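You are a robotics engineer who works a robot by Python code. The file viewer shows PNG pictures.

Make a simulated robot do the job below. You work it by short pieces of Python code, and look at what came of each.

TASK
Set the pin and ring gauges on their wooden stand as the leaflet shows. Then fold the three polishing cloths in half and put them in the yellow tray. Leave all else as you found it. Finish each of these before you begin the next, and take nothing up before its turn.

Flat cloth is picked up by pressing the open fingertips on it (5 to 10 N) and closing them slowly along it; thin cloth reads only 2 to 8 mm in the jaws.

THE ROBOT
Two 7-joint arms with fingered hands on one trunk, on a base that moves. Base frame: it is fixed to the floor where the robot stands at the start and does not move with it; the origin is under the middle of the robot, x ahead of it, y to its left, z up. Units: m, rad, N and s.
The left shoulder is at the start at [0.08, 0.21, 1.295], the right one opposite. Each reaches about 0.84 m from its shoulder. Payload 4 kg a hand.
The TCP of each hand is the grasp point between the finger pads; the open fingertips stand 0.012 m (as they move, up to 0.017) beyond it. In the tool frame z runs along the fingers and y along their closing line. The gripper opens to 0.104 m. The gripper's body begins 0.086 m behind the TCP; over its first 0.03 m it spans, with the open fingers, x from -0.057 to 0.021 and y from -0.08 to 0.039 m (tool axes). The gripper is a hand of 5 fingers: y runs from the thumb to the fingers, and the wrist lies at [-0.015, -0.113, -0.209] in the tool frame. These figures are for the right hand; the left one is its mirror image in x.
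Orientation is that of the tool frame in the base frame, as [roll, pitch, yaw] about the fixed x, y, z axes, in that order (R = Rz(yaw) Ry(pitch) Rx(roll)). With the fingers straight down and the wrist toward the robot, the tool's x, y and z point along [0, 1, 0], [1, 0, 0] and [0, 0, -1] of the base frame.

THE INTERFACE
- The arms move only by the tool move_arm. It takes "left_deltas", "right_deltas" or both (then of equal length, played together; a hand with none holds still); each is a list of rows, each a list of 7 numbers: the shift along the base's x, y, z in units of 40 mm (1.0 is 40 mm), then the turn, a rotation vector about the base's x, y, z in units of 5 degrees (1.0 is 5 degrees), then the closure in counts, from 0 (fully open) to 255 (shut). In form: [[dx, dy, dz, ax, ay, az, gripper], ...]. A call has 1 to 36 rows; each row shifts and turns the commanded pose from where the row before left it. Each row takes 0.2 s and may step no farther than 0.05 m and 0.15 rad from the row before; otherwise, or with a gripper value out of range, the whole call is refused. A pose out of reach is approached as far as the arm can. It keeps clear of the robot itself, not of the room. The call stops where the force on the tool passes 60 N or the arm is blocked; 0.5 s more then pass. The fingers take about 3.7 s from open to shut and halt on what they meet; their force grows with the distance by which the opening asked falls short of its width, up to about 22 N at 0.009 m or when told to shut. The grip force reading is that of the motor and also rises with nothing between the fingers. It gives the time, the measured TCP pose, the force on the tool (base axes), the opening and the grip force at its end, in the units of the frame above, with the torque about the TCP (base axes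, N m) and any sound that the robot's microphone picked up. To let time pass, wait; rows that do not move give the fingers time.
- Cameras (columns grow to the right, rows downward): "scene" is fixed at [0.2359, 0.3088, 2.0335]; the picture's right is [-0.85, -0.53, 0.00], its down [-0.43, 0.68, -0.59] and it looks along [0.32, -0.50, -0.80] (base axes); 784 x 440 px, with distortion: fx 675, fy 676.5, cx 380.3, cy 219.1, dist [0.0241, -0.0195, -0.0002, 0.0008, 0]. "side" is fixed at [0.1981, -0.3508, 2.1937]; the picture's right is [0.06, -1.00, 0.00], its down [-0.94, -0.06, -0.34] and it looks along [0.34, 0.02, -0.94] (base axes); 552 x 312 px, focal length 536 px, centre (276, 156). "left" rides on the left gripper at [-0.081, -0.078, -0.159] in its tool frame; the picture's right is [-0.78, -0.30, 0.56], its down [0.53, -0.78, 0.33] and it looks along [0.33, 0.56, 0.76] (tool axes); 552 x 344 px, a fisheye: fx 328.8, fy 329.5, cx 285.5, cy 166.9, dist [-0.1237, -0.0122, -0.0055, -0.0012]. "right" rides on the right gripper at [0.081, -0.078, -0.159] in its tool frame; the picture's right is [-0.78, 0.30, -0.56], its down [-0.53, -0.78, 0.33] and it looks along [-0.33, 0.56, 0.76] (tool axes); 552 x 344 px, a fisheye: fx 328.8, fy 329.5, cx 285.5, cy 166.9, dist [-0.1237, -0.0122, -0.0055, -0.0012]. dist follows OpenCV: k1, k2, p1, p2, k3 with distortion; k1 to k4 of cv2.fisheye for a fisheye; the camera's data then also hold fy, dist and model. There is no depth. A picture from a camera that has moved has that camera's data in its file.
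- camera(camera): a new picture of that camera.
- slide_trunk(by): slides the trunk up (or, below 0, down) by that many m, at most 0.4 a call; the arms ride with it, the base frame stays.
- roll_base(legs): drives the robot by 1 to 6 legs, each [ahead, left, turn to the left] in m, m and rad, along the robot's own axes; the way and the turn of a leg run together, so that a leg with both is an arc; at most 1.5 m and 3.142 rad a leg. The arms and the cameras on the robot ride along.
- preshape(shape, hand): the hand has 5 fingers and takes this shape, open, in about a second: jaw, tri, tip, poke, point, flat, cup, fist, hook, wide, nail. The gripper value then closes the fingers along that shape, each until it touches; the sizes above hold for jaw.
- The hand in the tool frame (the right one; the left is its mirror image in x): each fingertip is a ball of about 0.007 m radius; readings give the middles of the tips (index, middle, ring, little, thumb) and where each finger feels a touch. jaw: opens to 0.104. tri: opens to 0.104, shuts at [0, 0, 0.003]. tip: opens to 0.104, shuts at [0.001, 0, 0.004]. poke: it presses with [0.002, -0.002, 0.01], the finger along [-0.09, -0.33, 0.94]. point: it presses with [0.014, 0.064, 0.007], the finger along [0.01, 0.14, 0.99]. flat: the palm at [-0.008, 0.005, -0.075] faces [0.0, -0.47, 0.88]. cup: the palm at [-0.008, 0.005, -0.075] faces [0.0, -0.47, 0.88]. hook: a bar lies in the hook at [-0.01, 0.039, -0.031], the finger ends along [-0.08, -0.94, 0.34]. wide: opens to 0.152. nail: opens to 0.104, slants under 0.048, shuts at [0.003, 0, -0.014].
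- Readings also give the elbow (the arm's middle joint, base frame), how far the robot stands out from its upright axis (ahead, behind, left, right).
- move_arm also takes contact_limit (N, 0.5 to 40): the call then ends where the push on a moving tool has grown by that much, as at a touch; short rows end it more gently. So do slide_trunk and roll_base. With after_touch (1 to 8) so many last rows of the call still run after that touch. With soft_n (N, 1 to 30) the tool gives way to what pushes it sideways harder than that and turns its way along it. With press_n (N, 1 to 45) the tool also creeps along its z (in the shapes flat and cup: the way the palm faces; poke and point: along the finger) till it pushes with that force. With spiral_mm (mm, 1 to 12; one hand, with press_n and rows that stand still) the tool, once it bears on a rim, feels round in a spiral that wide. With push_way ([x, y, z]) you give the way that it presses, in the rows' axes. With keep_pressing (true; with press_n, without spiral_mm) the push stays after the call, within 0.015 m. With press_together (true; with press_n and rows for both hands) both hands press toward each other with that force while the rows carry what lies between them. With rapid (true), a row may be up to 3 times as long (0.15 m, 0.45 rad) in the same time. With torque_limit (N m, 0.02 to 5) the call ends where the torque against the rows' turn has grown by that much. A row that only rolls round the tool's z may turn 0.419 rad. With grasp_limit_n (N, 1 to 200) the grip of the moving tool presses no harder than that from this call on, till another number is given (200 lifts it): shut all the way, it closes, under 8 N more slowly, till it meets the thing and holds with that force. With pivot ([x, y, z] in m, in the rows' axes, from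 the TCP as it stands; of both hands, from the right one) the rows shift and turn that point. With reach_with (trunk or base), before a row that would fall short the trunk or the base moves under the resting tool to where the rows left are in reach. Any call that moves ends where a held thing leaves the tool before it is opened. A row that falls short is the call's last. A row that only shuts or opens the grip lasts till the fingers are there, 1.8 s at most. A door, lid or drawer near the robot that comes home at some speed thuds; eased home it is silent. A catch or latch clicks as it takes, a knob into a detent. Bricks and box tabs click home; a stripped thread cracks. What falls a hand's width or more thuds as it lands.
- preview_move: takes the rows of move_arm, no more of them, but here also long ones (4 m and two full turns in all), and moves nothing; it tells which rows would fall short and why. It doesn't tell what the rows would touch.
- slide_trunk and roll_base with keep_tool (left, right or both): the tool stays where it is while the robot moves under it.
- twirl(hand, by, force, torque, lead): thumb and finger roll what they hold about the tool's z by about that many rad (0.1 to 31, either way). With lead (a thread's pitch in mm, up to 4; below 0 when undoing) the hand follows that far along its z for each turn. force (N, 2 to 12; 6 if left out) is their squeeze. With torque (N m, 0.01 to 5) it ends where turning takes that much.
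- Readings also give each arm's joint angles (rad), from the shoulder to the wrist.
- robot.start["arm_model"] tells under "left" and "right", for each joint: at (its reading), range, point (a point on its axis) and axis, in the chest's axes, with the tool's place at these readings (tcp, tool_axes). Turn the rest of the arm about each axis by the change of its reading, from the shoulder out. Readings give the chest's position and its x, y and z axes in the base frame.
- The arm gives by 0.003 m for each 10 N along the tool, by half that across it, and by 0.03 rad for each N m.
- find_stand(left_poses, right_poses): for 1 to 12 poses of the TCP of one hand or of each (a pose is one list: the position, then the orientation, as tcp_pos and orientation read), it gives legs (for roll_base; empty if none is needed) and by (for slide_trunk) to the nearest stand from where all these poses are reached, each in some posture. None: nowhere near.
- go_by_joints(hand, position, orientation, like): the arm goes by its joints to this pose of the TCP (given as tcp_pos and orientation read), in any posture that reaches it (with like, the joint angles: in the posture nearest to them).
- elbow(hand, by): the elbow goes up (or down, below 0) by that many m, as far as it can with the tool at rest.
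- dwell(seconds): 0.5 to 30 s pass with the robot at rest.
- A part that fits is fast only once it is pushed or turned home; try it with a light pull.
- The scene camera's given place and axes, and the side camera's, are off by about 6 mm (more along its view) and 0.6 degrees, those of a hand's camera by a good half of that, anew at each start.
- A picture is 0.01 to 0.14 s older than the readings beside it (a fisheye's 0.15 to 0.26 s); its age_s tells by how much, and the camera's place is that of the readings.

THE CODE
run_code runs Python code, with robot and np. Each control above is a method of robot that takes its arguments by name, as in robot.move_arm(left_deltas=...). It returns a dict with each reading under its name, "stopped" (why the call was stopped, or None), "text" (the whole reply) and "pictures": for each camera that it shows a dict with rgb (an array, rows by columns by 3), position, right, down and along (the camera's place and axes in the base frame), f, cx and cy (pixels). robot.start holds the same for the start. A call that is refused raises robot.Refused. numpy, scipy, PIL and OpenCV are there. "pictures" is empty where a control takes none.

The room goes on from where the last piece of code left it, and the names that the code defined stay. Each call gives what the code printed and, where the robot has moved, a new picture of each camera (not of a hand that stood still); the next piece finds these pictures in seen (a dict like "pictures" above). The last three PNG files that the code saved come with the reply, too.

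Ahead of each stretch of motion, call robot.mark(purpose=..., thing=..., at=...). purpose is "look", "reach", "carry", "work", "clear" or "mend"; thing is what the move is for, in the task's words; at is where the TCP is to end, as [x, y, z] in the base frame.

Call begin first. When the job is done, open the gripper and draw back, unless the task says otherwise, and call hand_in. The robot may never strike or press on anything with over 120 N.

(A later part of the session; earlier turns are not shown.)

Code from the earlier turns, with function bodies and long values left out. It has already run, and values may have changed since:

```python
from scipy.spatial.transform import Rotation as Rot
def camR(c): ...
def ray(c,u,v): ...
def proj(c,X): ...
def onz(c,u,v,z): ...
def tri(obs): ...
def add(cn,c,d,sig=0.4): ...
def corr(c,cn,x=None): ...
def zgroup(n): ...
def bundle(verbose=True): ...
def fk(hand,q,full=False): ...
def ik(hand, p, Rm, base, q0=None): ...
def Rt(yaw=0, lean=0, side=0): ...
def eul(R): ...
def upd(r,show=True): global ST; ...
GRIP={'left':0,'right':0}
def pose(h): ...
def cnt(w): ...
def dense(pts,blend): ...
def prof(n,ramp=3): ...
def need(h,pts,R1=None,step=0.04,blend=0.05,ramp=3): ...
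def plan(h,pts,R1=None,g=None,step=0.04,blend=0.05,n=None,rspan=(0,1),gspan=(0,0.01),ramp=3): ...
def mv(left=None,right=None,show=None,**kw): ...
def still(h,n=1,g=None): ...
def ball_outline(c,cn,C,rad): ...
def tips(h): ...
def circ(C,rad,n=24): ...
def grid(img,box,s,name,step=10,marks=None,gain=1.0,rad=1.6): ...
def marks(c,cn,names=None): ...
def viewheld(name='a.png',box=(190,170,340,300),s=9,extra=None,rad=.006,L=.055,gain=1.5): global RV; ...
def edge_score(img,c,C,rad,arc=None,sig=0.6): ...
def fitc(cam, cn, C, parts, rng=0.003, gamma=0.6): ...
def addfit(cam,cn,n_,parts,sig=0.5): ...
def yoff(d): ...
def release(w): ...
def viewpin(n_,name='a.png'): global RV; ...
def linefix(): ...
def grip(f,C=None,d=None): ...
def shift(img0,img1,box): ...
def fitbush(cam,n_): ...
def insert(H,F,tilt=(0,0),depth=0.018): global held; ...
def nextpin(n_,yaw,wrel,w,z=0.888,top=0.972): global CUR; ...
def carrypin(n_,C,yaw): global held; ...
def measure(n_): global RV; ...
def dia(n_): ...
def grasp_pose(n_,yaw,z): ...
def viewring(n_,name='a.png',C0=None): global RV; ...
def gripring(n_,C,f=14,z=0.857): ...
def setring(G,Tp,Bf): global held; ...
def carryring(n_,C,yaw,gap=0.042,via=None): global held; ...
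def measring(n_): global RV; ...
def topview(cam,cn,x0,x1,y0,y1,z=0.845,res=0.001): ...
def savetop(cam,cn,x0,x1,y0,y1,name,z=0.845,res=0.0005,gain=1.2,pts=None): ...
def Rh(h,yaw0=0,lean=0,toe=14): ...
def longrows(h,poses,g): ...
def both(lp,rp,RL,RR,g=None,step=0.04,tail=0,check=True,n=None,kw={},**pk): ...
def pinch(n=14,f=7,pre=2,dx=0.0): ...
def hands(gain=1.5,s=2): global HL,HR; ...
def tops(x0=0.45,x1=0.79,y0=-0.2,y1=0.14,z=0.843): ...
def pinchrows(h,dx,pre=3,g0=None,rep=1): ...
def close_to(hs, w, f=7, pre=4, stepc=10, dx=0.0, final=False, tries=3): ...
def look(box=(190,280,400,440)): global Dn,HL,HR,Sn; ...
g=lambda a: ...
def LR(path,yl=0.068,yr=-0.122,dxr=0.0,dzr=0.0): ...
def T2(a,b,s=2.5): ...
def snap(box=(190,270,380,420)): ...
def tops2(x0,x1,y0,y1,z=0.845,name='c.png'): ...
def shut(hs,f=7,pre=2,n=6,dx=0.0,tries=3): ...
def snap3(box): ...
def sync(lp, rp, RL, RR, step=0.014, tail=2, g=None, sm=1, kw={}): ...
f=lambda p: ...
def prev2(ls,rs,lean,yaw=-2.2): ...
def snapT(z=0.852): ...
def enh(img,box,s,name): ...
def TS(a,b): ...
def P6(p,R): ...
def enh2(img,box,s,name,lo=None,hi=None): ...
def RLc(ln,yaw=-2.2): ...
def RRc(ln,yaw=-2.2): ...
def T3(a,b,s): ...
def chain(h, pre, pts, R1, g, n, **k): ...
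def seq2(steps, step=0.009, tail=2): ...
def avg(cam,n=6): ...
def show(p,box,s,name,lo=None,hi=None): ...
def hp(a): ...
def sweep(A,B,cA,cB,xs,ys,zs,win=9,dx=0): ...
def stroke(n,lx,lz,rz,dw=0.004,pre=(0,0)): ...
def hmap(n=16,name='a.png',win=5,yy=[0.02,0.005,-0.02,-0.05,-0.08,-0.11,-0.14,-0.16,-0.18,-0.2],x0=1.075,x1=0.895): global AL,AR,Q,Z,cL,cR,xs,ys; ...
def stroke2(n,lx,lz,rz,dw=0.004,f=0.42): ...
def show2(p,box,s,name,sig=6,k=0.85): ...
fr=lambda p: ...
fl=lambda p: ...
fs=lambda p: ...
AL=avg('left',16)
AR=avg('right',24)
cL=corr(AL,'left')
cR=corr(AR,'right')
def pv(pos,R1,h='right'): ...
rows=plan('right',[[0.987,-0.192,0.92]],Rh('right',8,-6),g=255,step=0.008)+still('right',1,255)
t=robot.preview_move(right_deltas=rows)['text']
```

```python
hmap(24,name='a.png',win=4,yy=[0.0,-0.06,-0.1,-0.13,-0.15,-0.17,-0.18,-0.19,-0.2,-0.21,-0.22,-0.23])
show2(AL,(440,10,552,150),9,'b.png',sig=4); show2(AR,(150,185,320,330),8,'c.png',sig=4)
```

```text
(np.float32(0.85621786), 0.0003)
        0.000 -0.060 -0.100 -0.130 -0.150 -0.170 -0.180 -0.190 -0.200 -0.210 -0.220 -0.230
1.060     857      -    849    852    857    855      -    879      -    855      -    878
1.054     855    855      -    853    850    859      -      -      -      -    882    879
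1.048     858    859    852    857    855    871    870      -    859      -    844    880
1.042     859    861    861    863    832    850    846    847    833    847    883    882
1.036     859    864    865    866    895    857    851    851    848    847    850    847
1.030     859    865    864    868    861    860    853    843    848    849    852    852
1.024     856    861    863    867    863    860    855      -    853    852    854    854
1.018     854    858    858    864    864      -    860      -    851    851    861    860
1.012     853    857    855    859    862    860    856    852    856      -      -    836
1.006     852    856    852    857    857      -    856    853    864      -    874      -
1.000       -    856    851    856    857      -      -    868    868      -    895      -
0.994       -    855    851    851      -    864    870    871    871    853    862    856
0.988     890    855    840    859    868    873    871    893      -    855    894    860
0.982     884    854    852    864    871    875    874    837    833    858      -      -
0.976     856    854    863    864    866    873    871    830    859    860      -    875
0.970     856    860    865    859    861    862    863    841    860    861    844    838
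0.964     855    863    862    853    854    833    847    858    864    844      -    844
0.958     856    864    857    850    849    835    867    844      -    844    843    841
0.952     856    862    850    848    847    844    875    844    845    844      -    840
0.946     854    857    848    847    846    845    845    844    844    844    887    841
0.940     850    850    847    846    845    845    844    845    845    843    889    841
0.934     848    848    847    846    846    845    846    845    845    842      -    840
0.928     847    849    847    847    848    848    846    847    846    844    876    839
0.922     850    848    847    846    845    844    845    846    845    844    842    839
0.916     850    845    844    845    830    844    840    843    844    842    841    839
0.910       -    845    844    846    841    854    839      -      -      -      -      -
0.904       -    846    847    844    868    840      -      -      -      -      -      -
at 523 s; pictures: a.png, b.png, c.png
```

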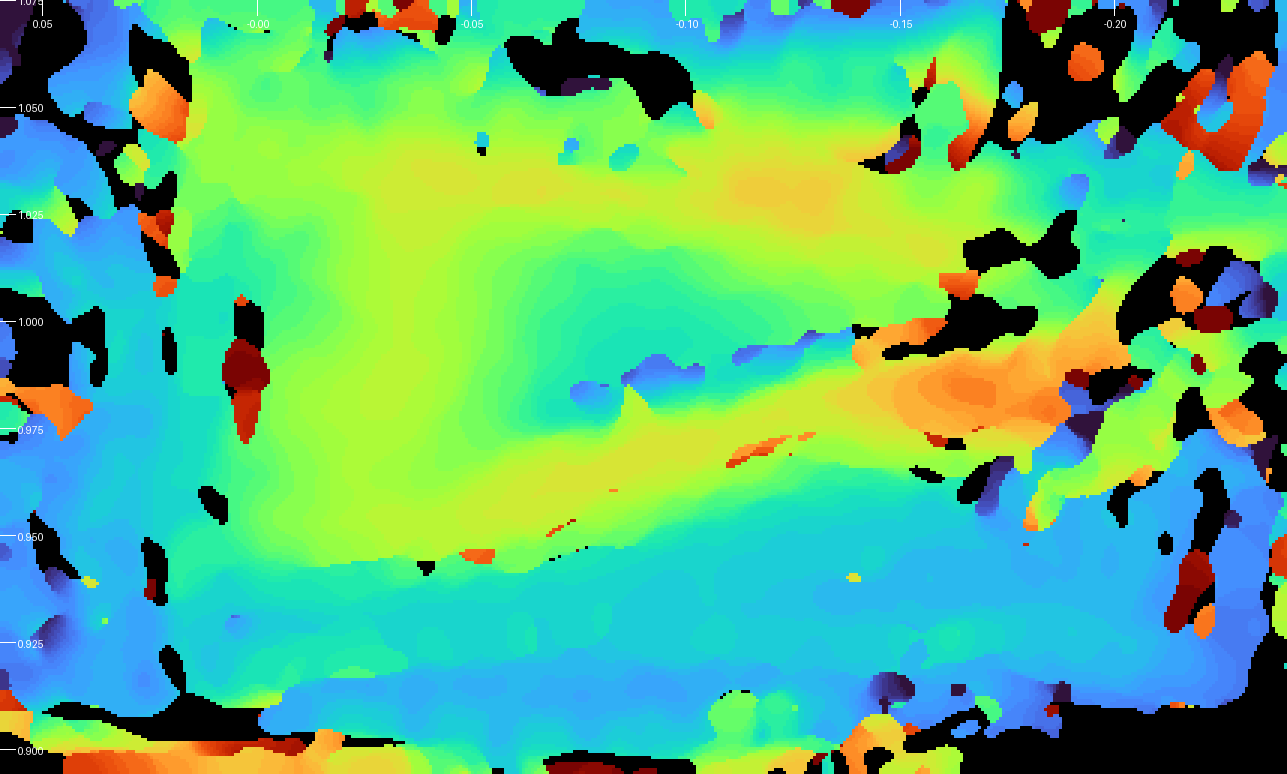

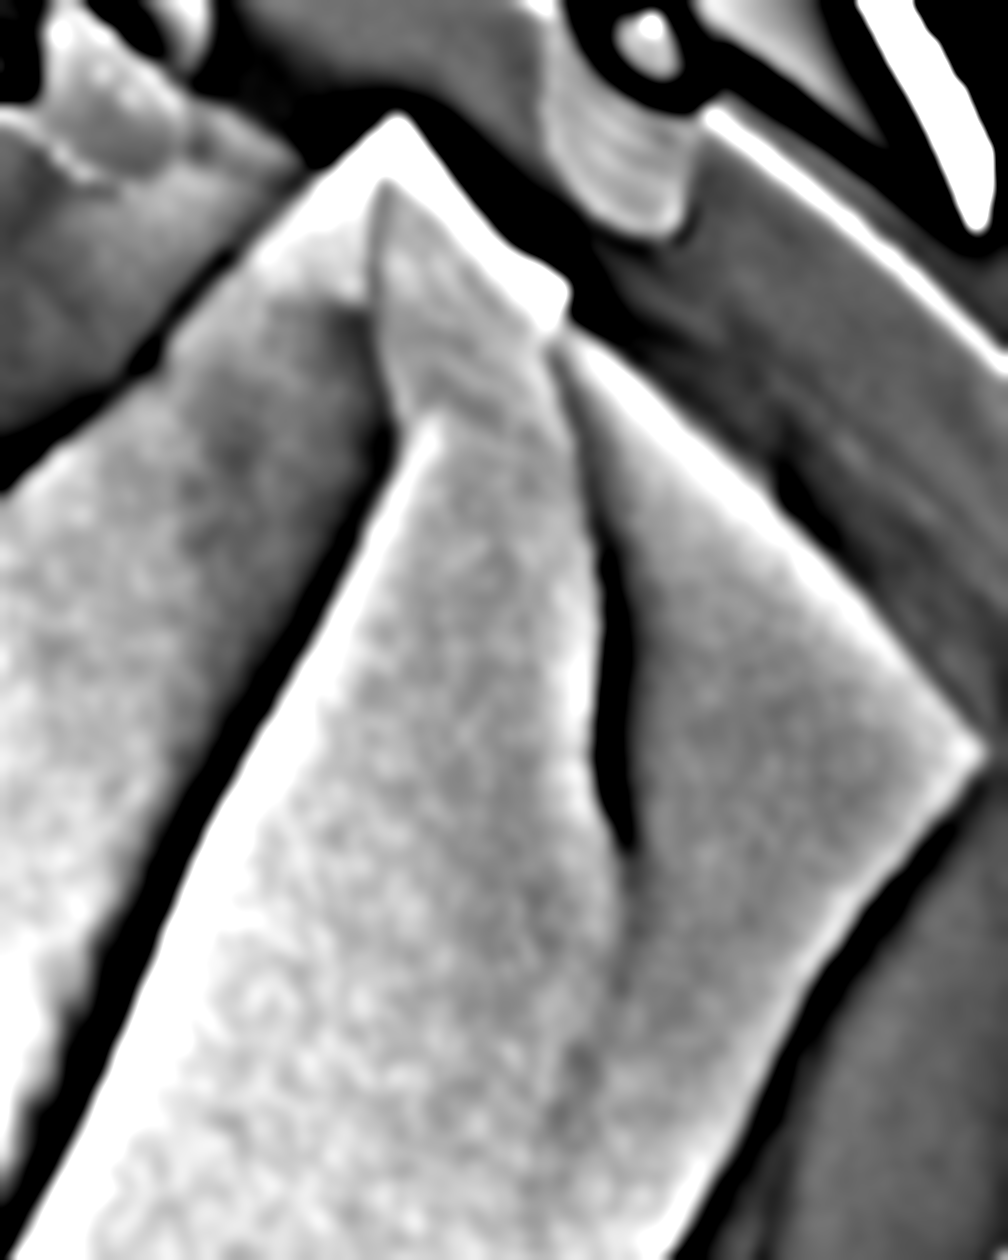

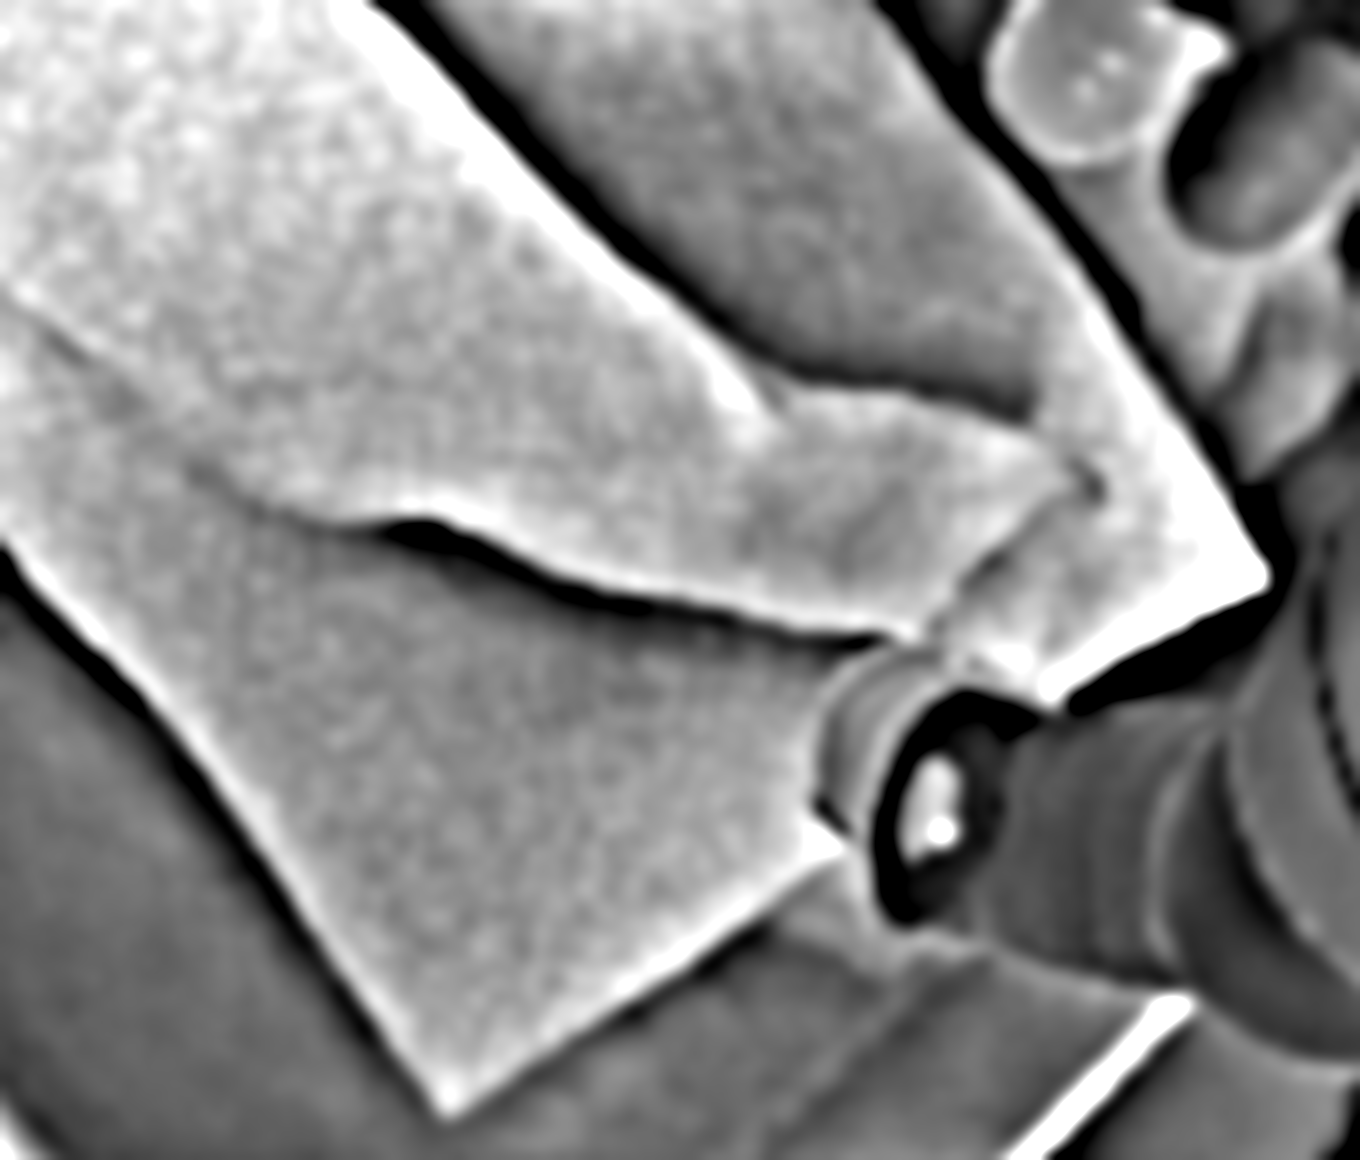

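```python
fl=lambda p:(440+(p[0]+.5)/9-.5,10+(p[1]+.5)/9-.5); fr=lambda p:(150+(p[0]+.5)/8-.5,185+(p[1]+.5)/8-.5)
for n,a,b in [('crest',(388,185),(1095,485)),('turn',(570,290),(1050,705)),('P',(548,350),(925,640)),('fold end',(398,115),(1270,580)),('low corner',(988,750),(447,1118)),('bend',(615,850),(385,525)),('ridge end',(435,415),(770,430))]:
    print(n,tri([(cL,*fl(a)),(cR,*fr(b))]))
AS=avg('scene',30); cS=corr(AS,'scene'); show2(AS,(180,205,245,275),16,'a.png',sig=3)
AD=avg('side',30); show2(AD,(180,10,265,85),12,'b.png',sig=3)
```

```text
crest (array([ 1.0055, -0.215 ,  0.8763]), array([0.32, 0.43]))
turn (array([ 0.9973, -0.2392,  0.8466]), array([1.53, 2.04]))
P (array([ 0.9888, -0.2201,  0.8571]), array([0.57, 0.77]))
fold end (array([ 1.0248, -0.2451,  0.8543]), array([0.4 , 0.53]))
low corner (array([ 0.9197, -0.2264,  0.8399]), array([0.06, 0.12]))
bend (array([ 0.9591, -0.1785,  0.8358]), array([0.82, 1.06]))
ridge end (array([ 0.9848, -0.1892,  0.8755]), array([0.33, 0.44]))
at 523 s; pictures: a.png, b.png
```

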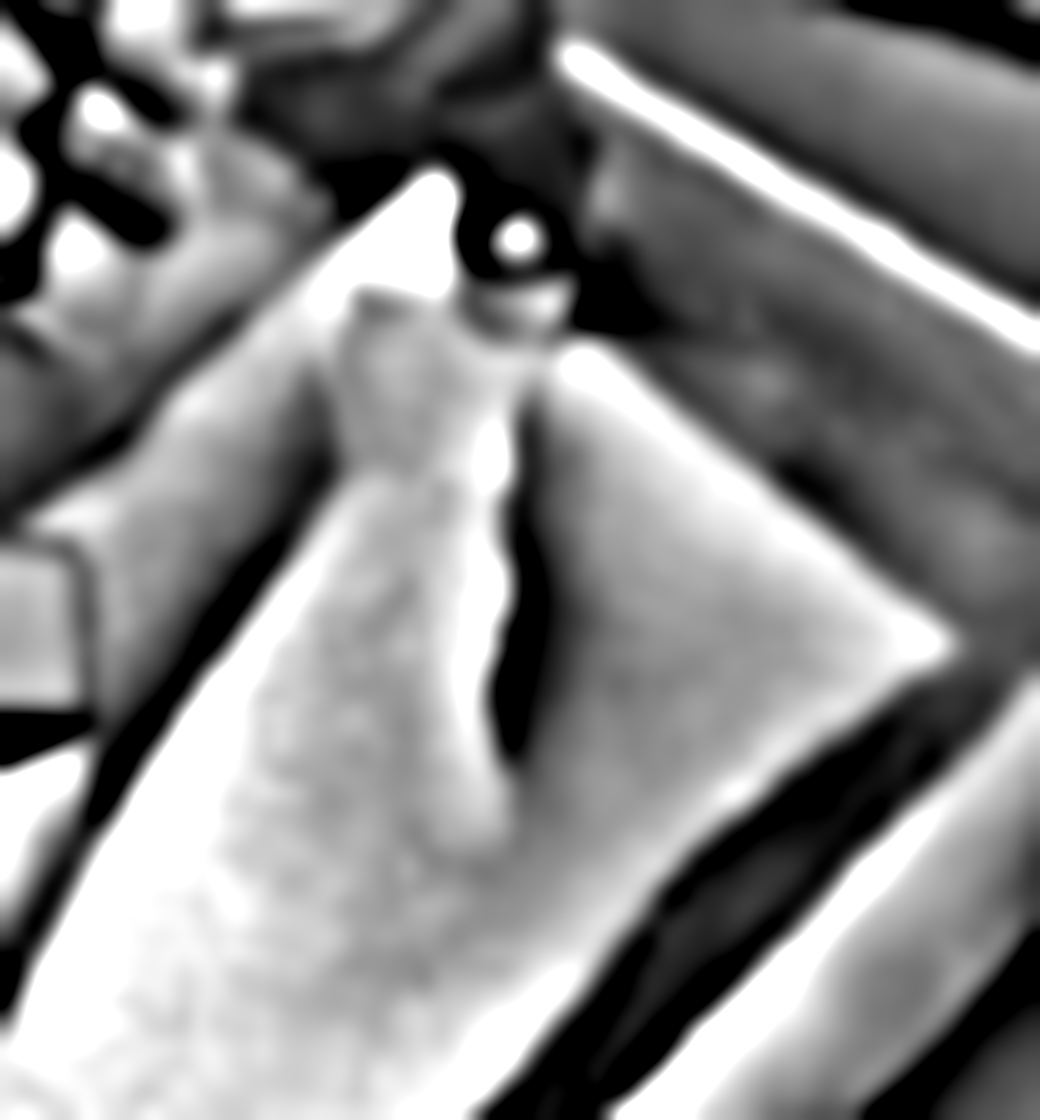

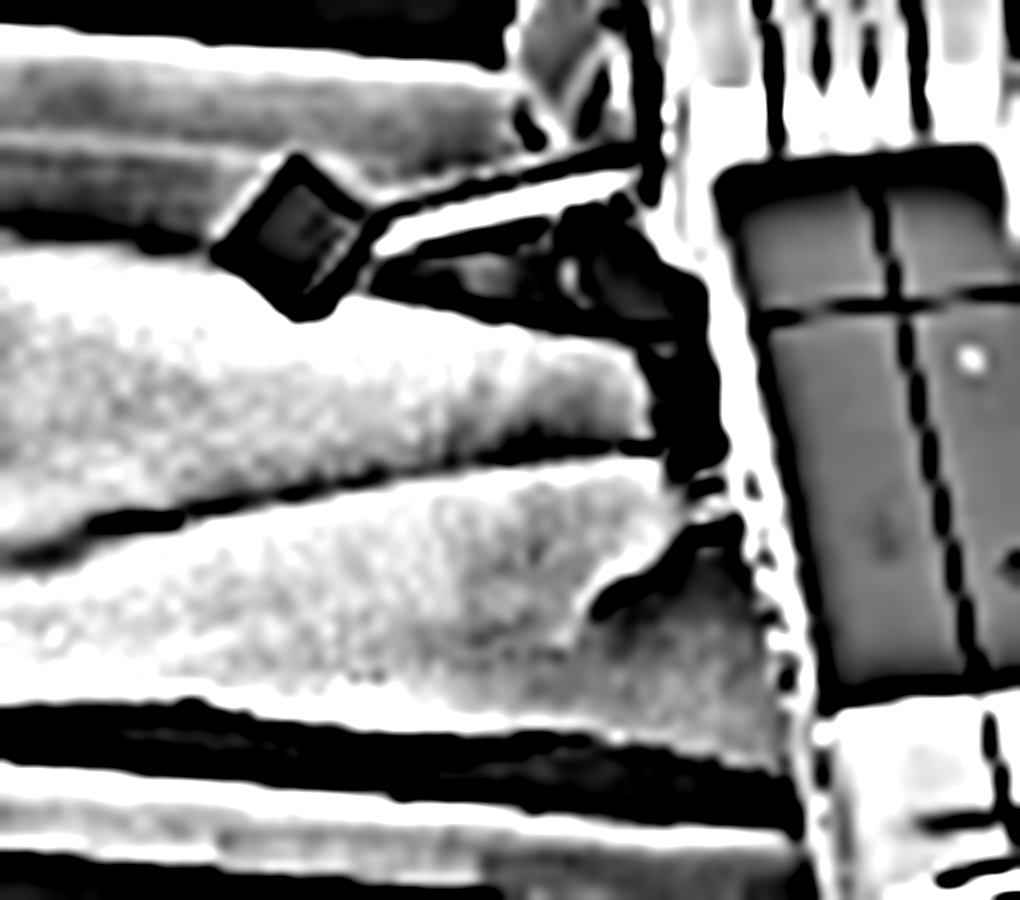

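```python
def Rr(lean,roll=-10,yaw=8): return Rot.from_euler('x',roll,degrees=True).as_matrix()@Rh('right',yaw,lean)
TH=np.array([0.0003,-0.0175,0.003])
def tcp_for(th,R): return np.array(th)-R@TH
# tray's right rim
for u,v in ((1745,730),(1655,855),(1790,640)):
    print(onz(cR,(u-955)/2.5,v/2.5,0.888))
R0=Rr(12); p0=tcp_for([0.992,-0.211,0.8625],R0); print(p0)
robot.mark(purpose='mend',thing='cream polishing cloth, draw the corner back',at=list(np.round(p0,3)))
rows=plan('right',[list(p0+[0,0.002,0.028]),list(p0)],R0,g=cnt(0.017),step=0.012)+still('right',2,cnt(0.017))
t=robot.preview_move(right_deltas=rows)['text']; print(len(rows),t)
R1=Rr(4); print(pv(tcp_for([0.94,-0.215,0.857],R1),R1))
```

```text
[ 0.9935 -0.2548  0.888 ]
[ 0.9445 -0.2604  0.888 ]
[ 1.0259 -0.2467  0.888 ]
[ 1.0074 -0.2038  0.8678]
10 every row is in reach
right fingertips at the last pose, as now bent (base frame): [[1.03, -0.188, 0.866], [1.036, -0.204, 0.87], [1.042, -0.218, 0.877], [1.048, -0.229, 0.893], [0.982, -0.216, 0.861]]
every row is in reach
right fingertips at the last pose, as now bent (base frame): [[0.979, -0.193, 0.855], [0.985, -0.209, 0.858], [0.991, -0.223, 0.865], [0.999, -0.234, 0.88], [0.93, -0.219, 0.857]]
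at 523 s; pictures: scene, side
```

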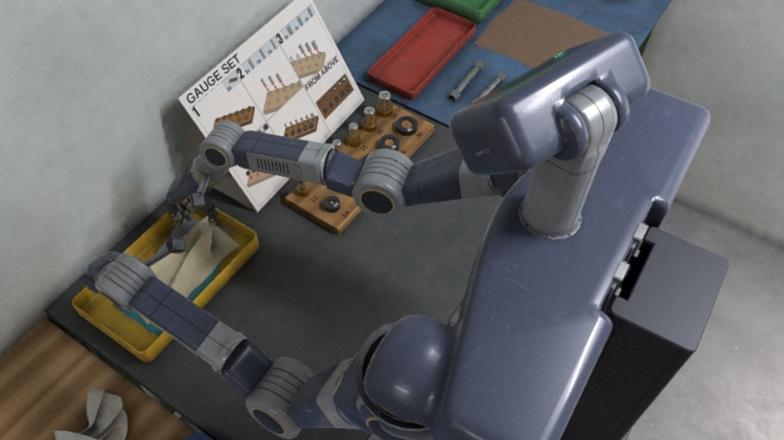

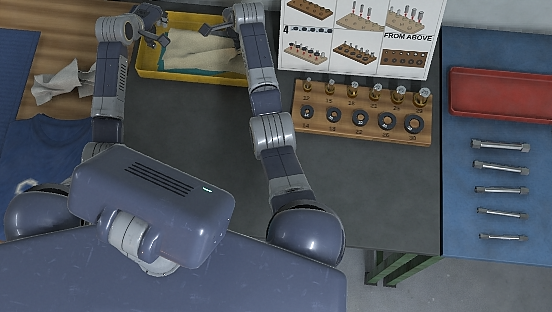

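```python
R0=Rr(13,-6); p0=tcp_for([0.992,-0.211,0.8615],R0)
rows=plan('right',[list(p0+[0,0.002,0.028]),list(p0)],R0,g=cnt(0.017),step=0.012)+still('right',3,cnt(0.017))
t=robot.preview_move(right_deltas=rows)['text']
if t.startswith('every row'):
    r=mv(right=rows); print(tips('right')); snapT(0.853)
```

```text
stopped: None | t 525.5
right [ 1.0068 -0.2051  0.8678] [2.958 0.156 1.954] F [0.0, 0.2, 0.9] T [-0.15, 0.05, 0.09] w 0.0173 gf 0.1
   left_mean force : [-0.07, -0.91, -0.69]
   right_mean force : [-0.14, 0.3, 0.88]
   right joints allow a turn about the tool's z of : [0.873, -0.524]
   stops so far : 1, the hardest at 91 N
[[ 1.0201 -0.1932  0.8658]
 [ 1.0263 -0.2092  0.8685]
 [ 1.0312 -0.2234  0.8751]
 [ 1.0362 -0.2365  0.8892]
 [ 0.9929 -0.2114  0.8623]]
at 526 s; pictures: scene, right, side, a.png, b.png, c.png
```

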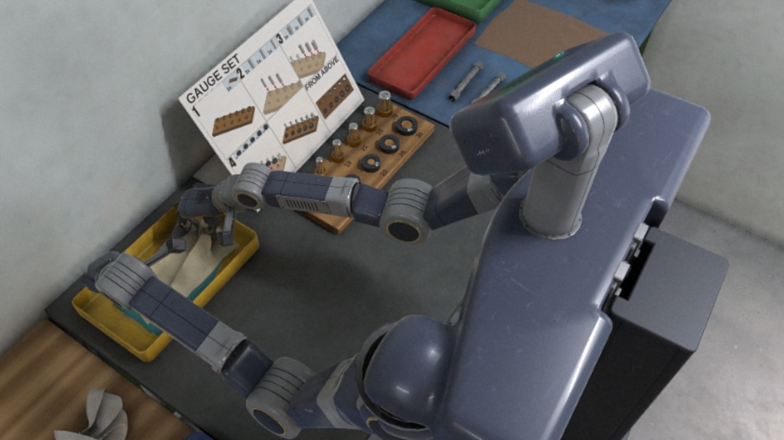

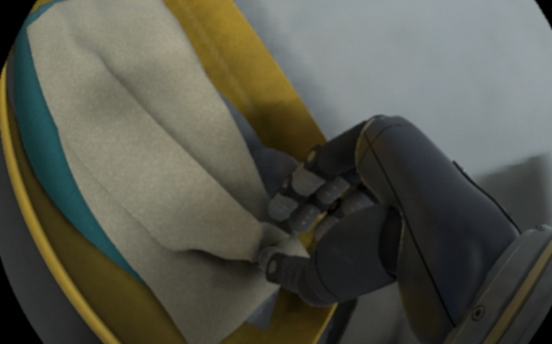

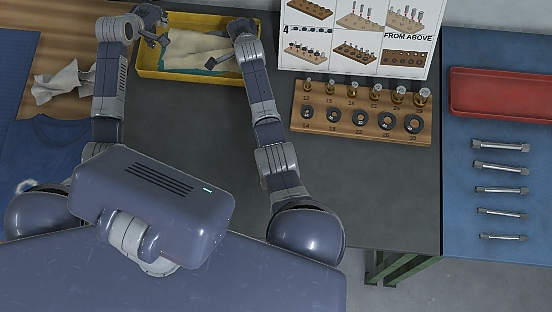

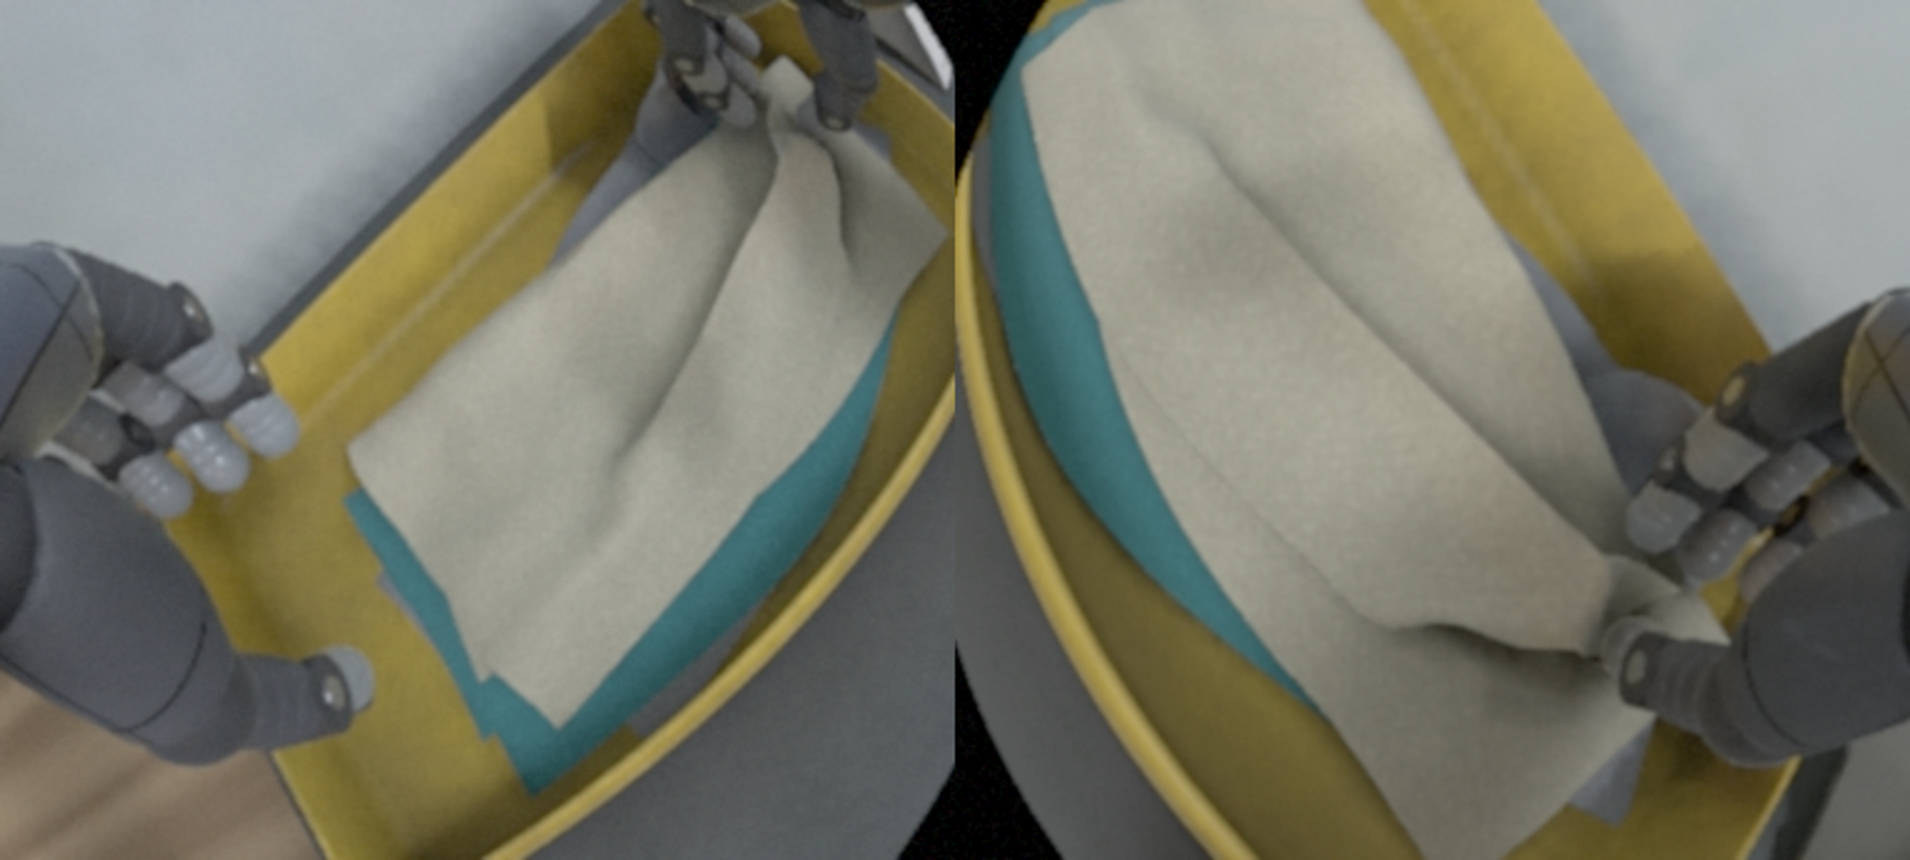

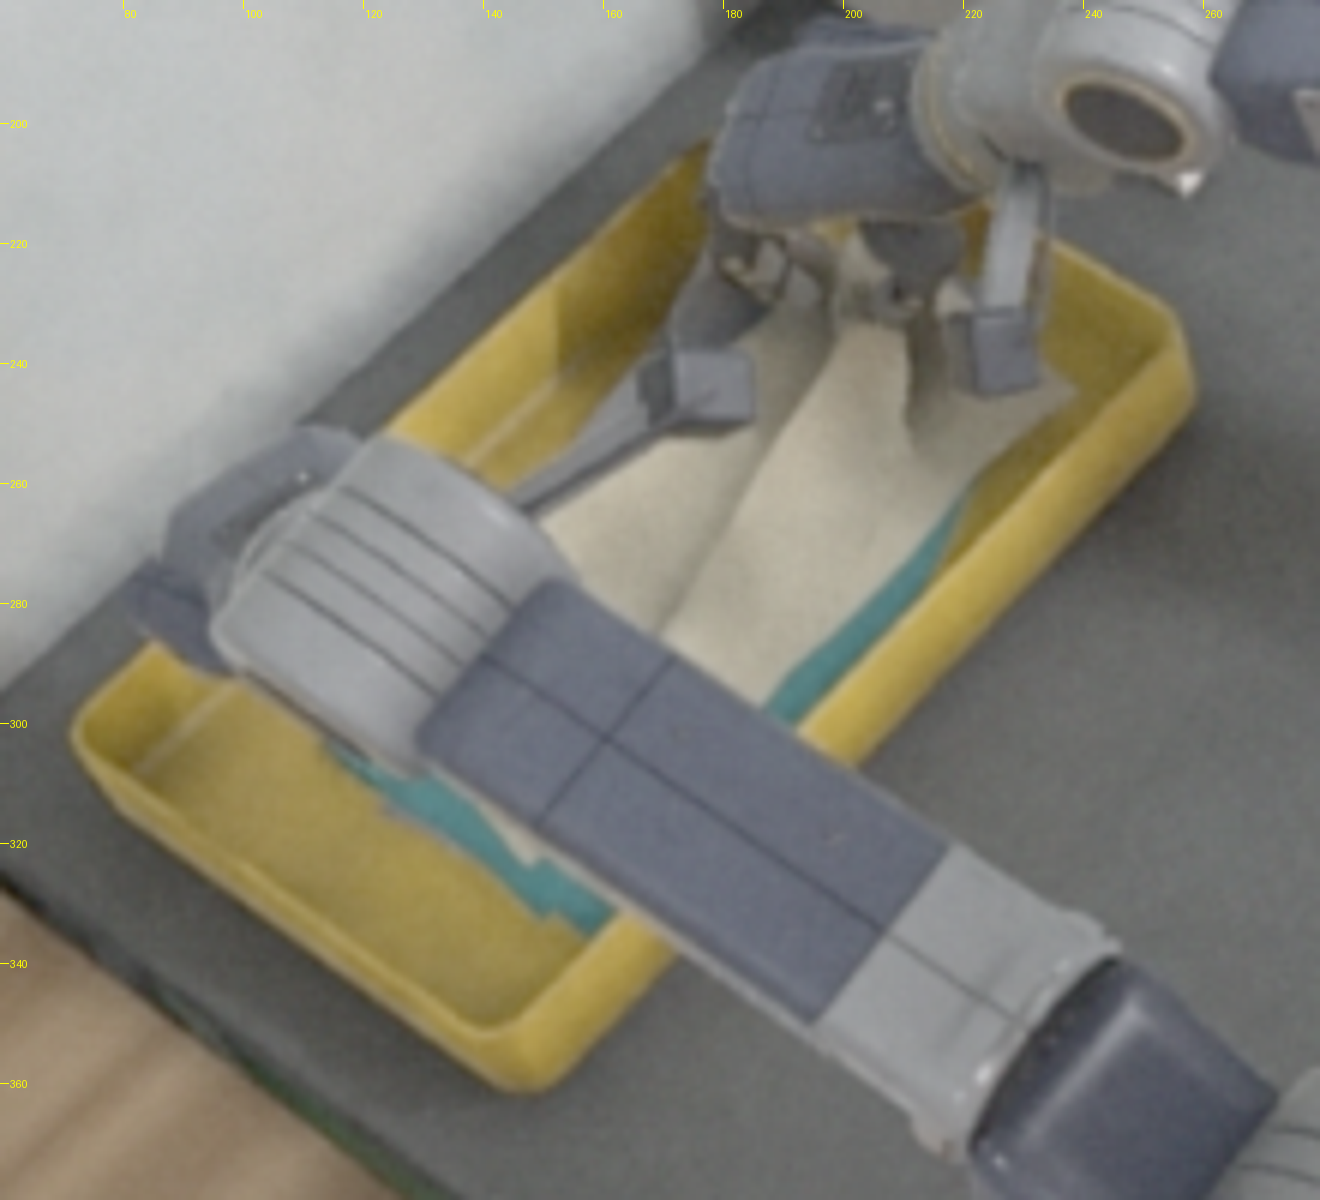

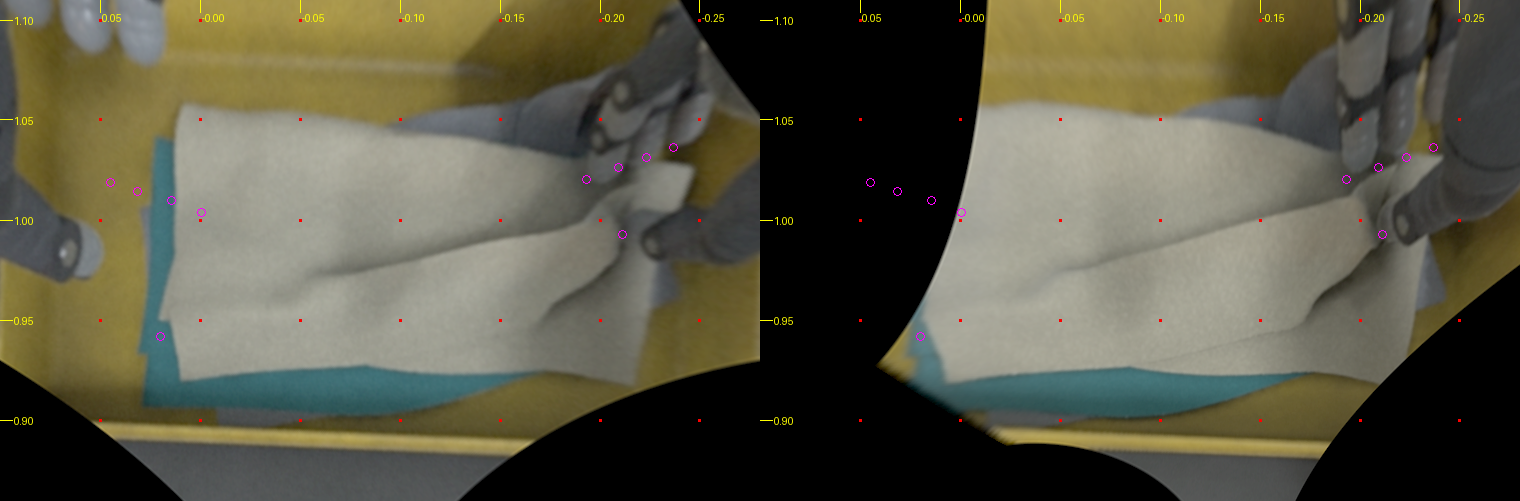

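```python
robot.mark(purpose='mend',thing='cream polishing cloth, draw the corner back',at=[0.982,-0.207,0.864])
G=GRIP['right']
rows=[[0,0,-0.04,0,0,0,G]]+[[-0.005/0.04,-0.0004/0.04,-0.0004/0.04,0,0,0,G] for _ in range(5)]+still('right',2,G)
r=mv(right=rows); print(tips('right')); snapT(0.853)
```

```text
stopped: None | t 527.2
right [ 0.982  -0.2069  0.8638] [2.958 0.155 1.954] F [-0.2, -0.5, 2.1] T [0.15, 0.25, 0.07] w 0.0173 gf 0.0
   left_mean force : [-0.04, -0.91, -0.69]
   right_mean force : [-0.44, -0.67, 2.16]
   right joints allow a turn about the tool's z of : [1.047, -0.873]
   stops so far : 1, the hardest at 91 N
[[ 0.9953 -0.195   0.8618]
 [ 1.0015 -0.211   0.8645]
 [ 1.0064 -0.2252  0.8711]
 [ 1.0114 -0.2384  0.8851]
 [ 0.9681 -0.2132  0.8583]]
at 527 s; pictures: scene, right, side, a.png, b.png, c.png
```

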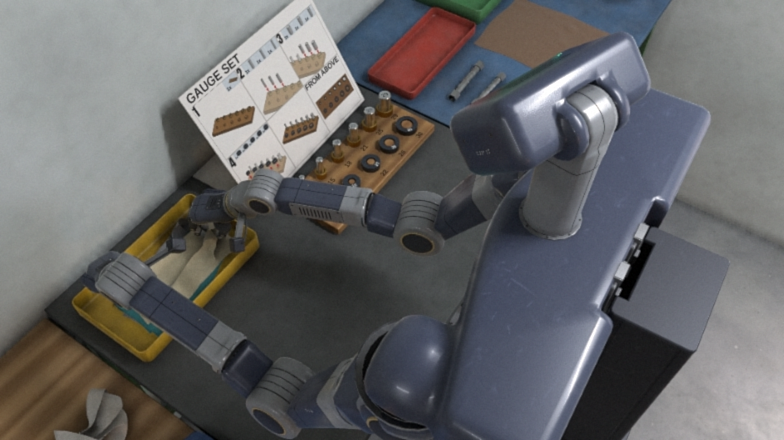

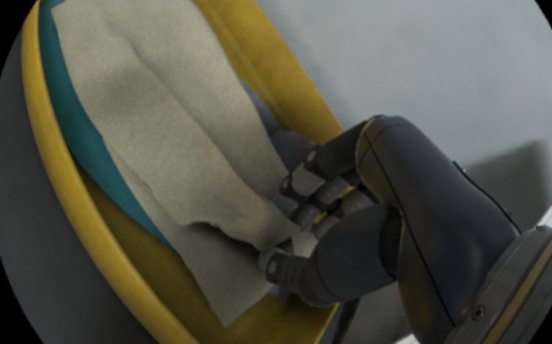

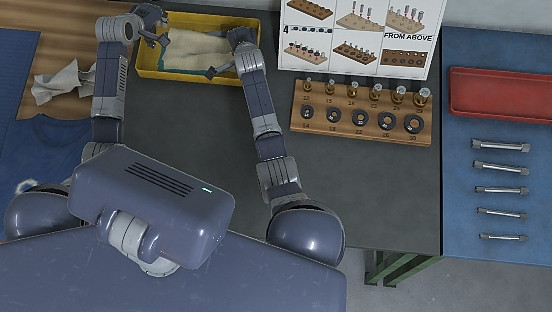

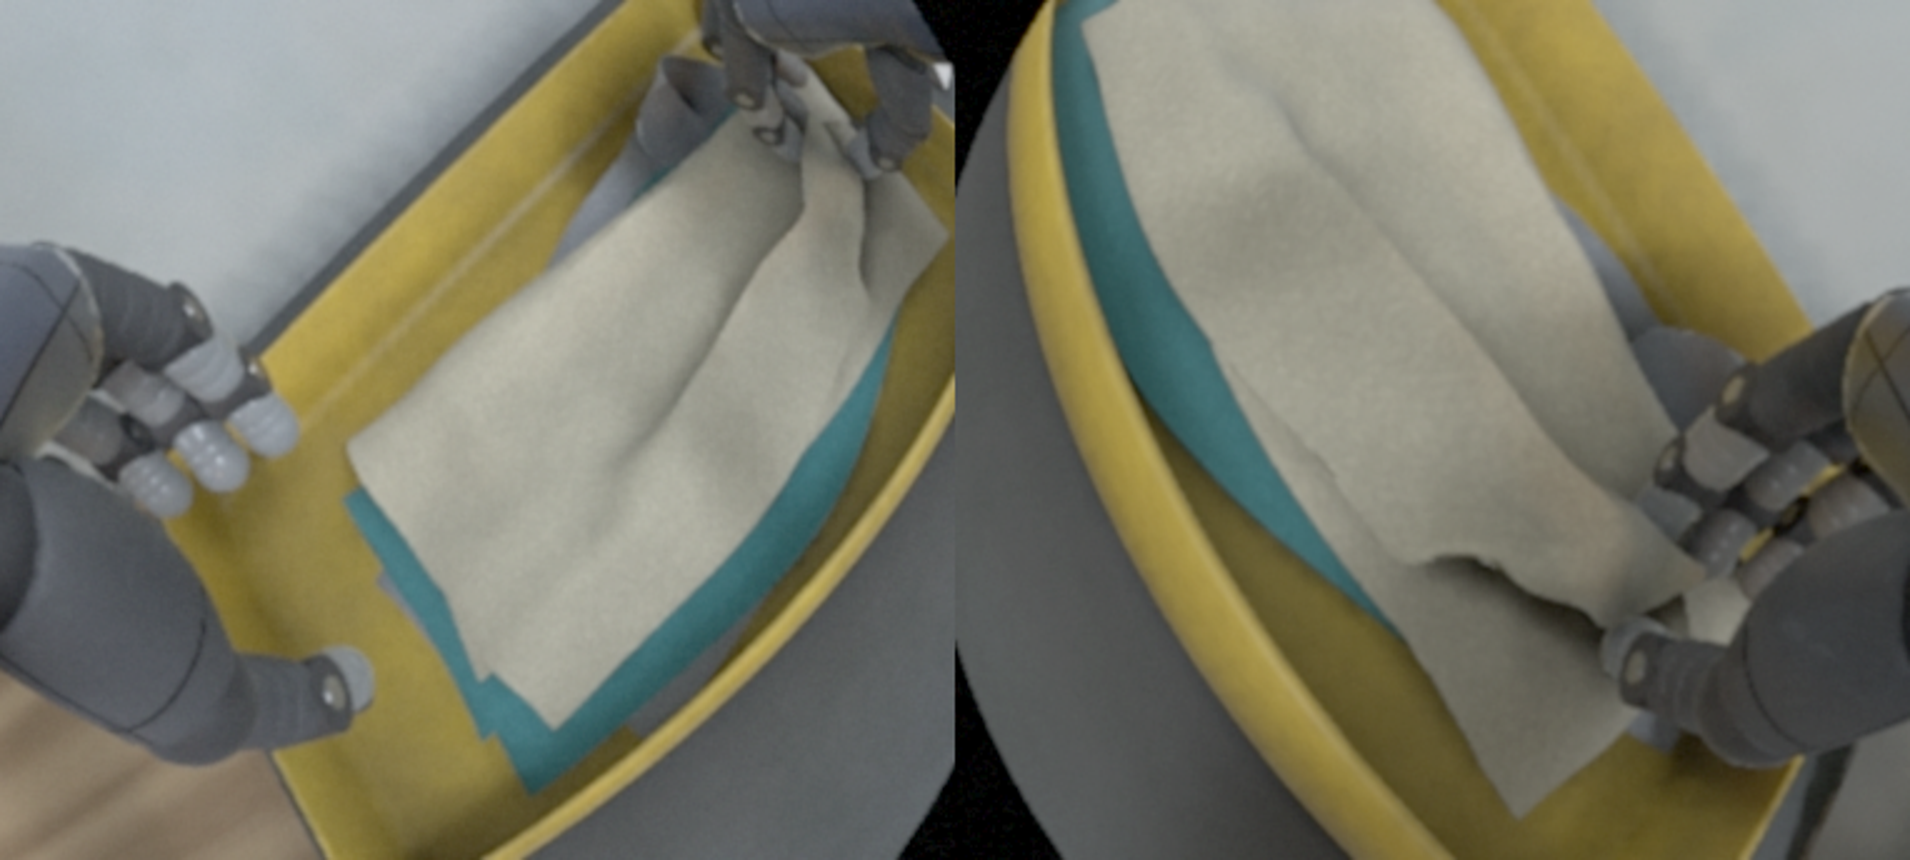

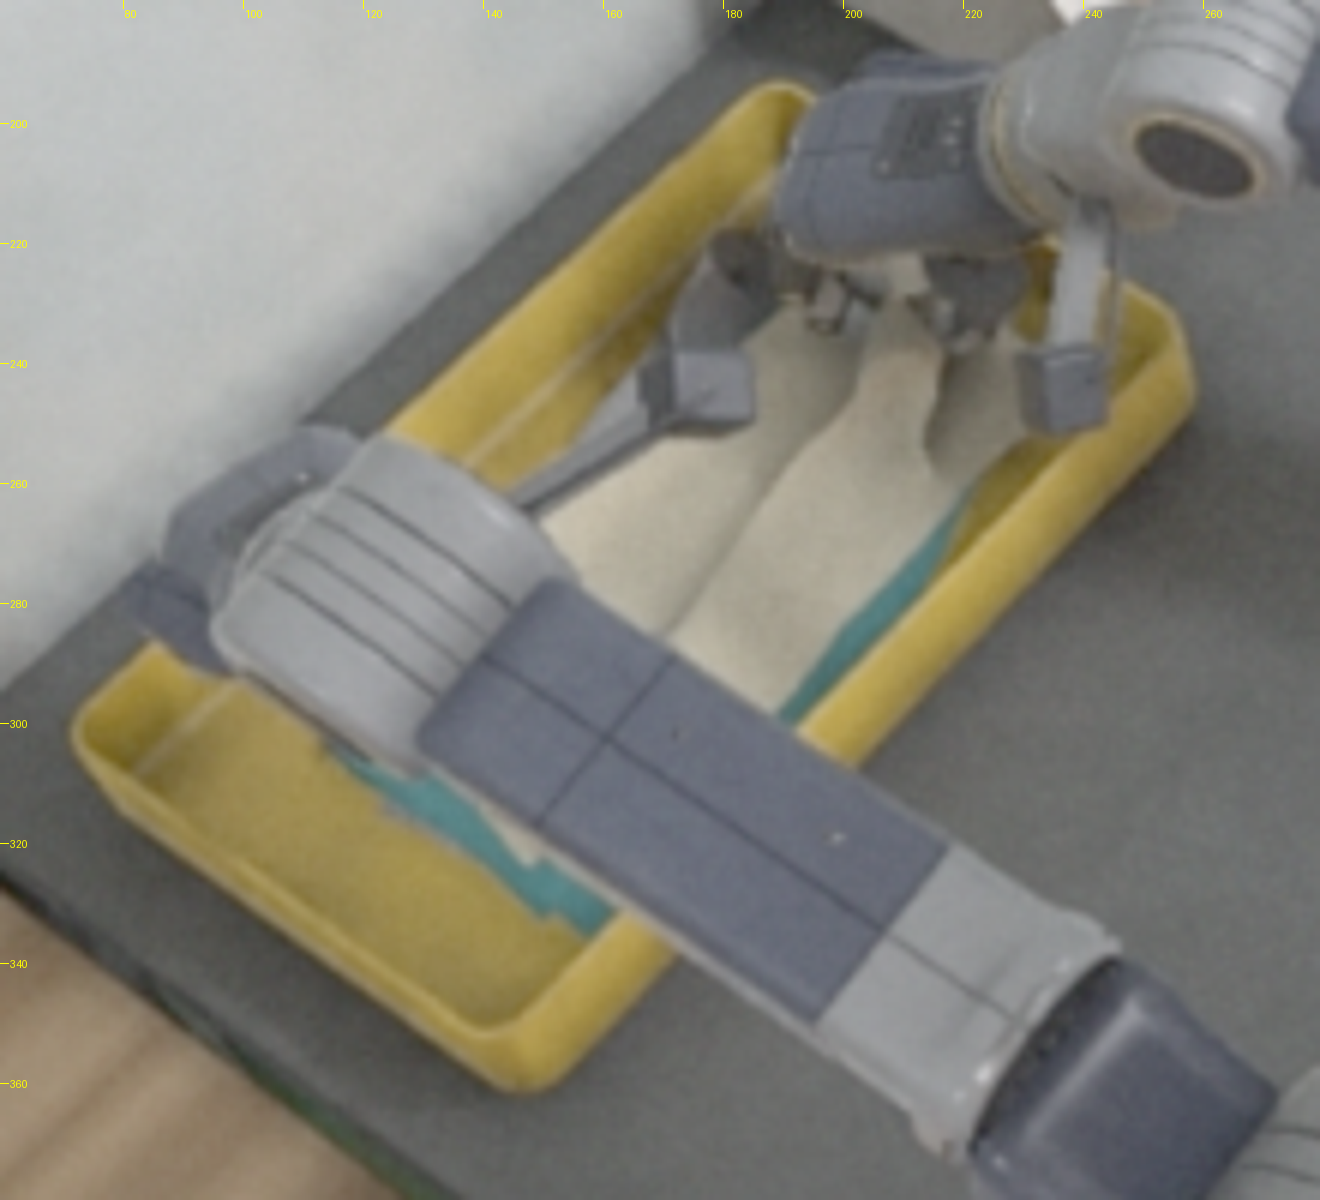

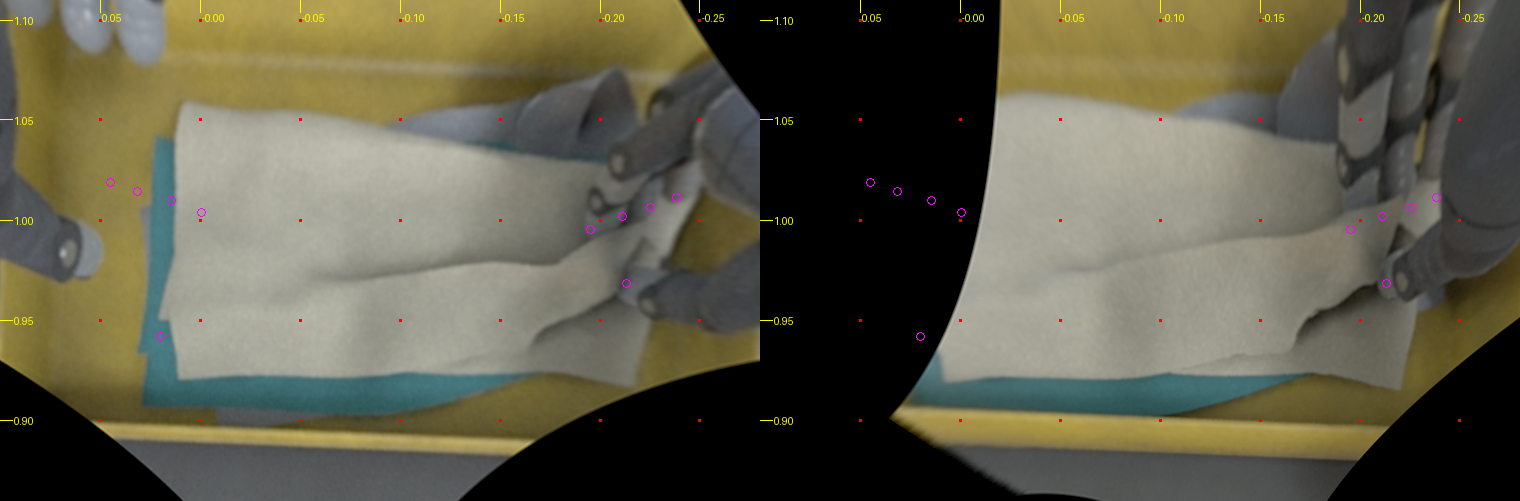

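```python
robot.mark(purpose='mend',thing='cream polishing cloth, draw the corner back',at=[0.957,-0.209,0.861])
R1=Rr(9,-4); th0=tips('right')[4]; p,R=pose('right'); THm=R.T@(th0-p)
p1=np.array([0.942,-0.2155,0.8562])-R1@THm; print(p1)
n=6; d=(p1-p)/n/0.04; rv=Rot.from_matrix(R1@R.T).as_rotvec()/np.radians(5)/n
rows=[[*d,*rv,G] for _ in range(n)]+still('right',2,G)
r=mv(right=rows,contact_limit=6); print(tips('right')); snapT(0.853)
```

```text
[ 0.9563 -0.2094  0.8609]
stopped: None | t 529.2
right [ 0.9556 -0.209   0.8614] [3.019 0.104 1.954] F [0.6, 0.0, 1.0] T [0.27, 0.26, -0.02] w 0.0173 gf 0.0
   left_mean force : [-0.02, -0.93, -0.69]
   right_mean force : [0.69, -0.06, 1.19]
   right joints allow a turn about the tool's z of : [1.222, -0.873]
   stops so far : 1, the hardest at 91 N
[[ 0.9688 -0.1972  0.8587]
 [ 0.9751 -0.2133  0.8606]
 [ 0.9803 -0.2276  0.8663]
 [ 0.9863 -0.2412  0.8797]
 [ 0.9413 -0.2151  0.8568]]
at 529 s; pictures: scene, right, side, a.png, b.png, c.png
```

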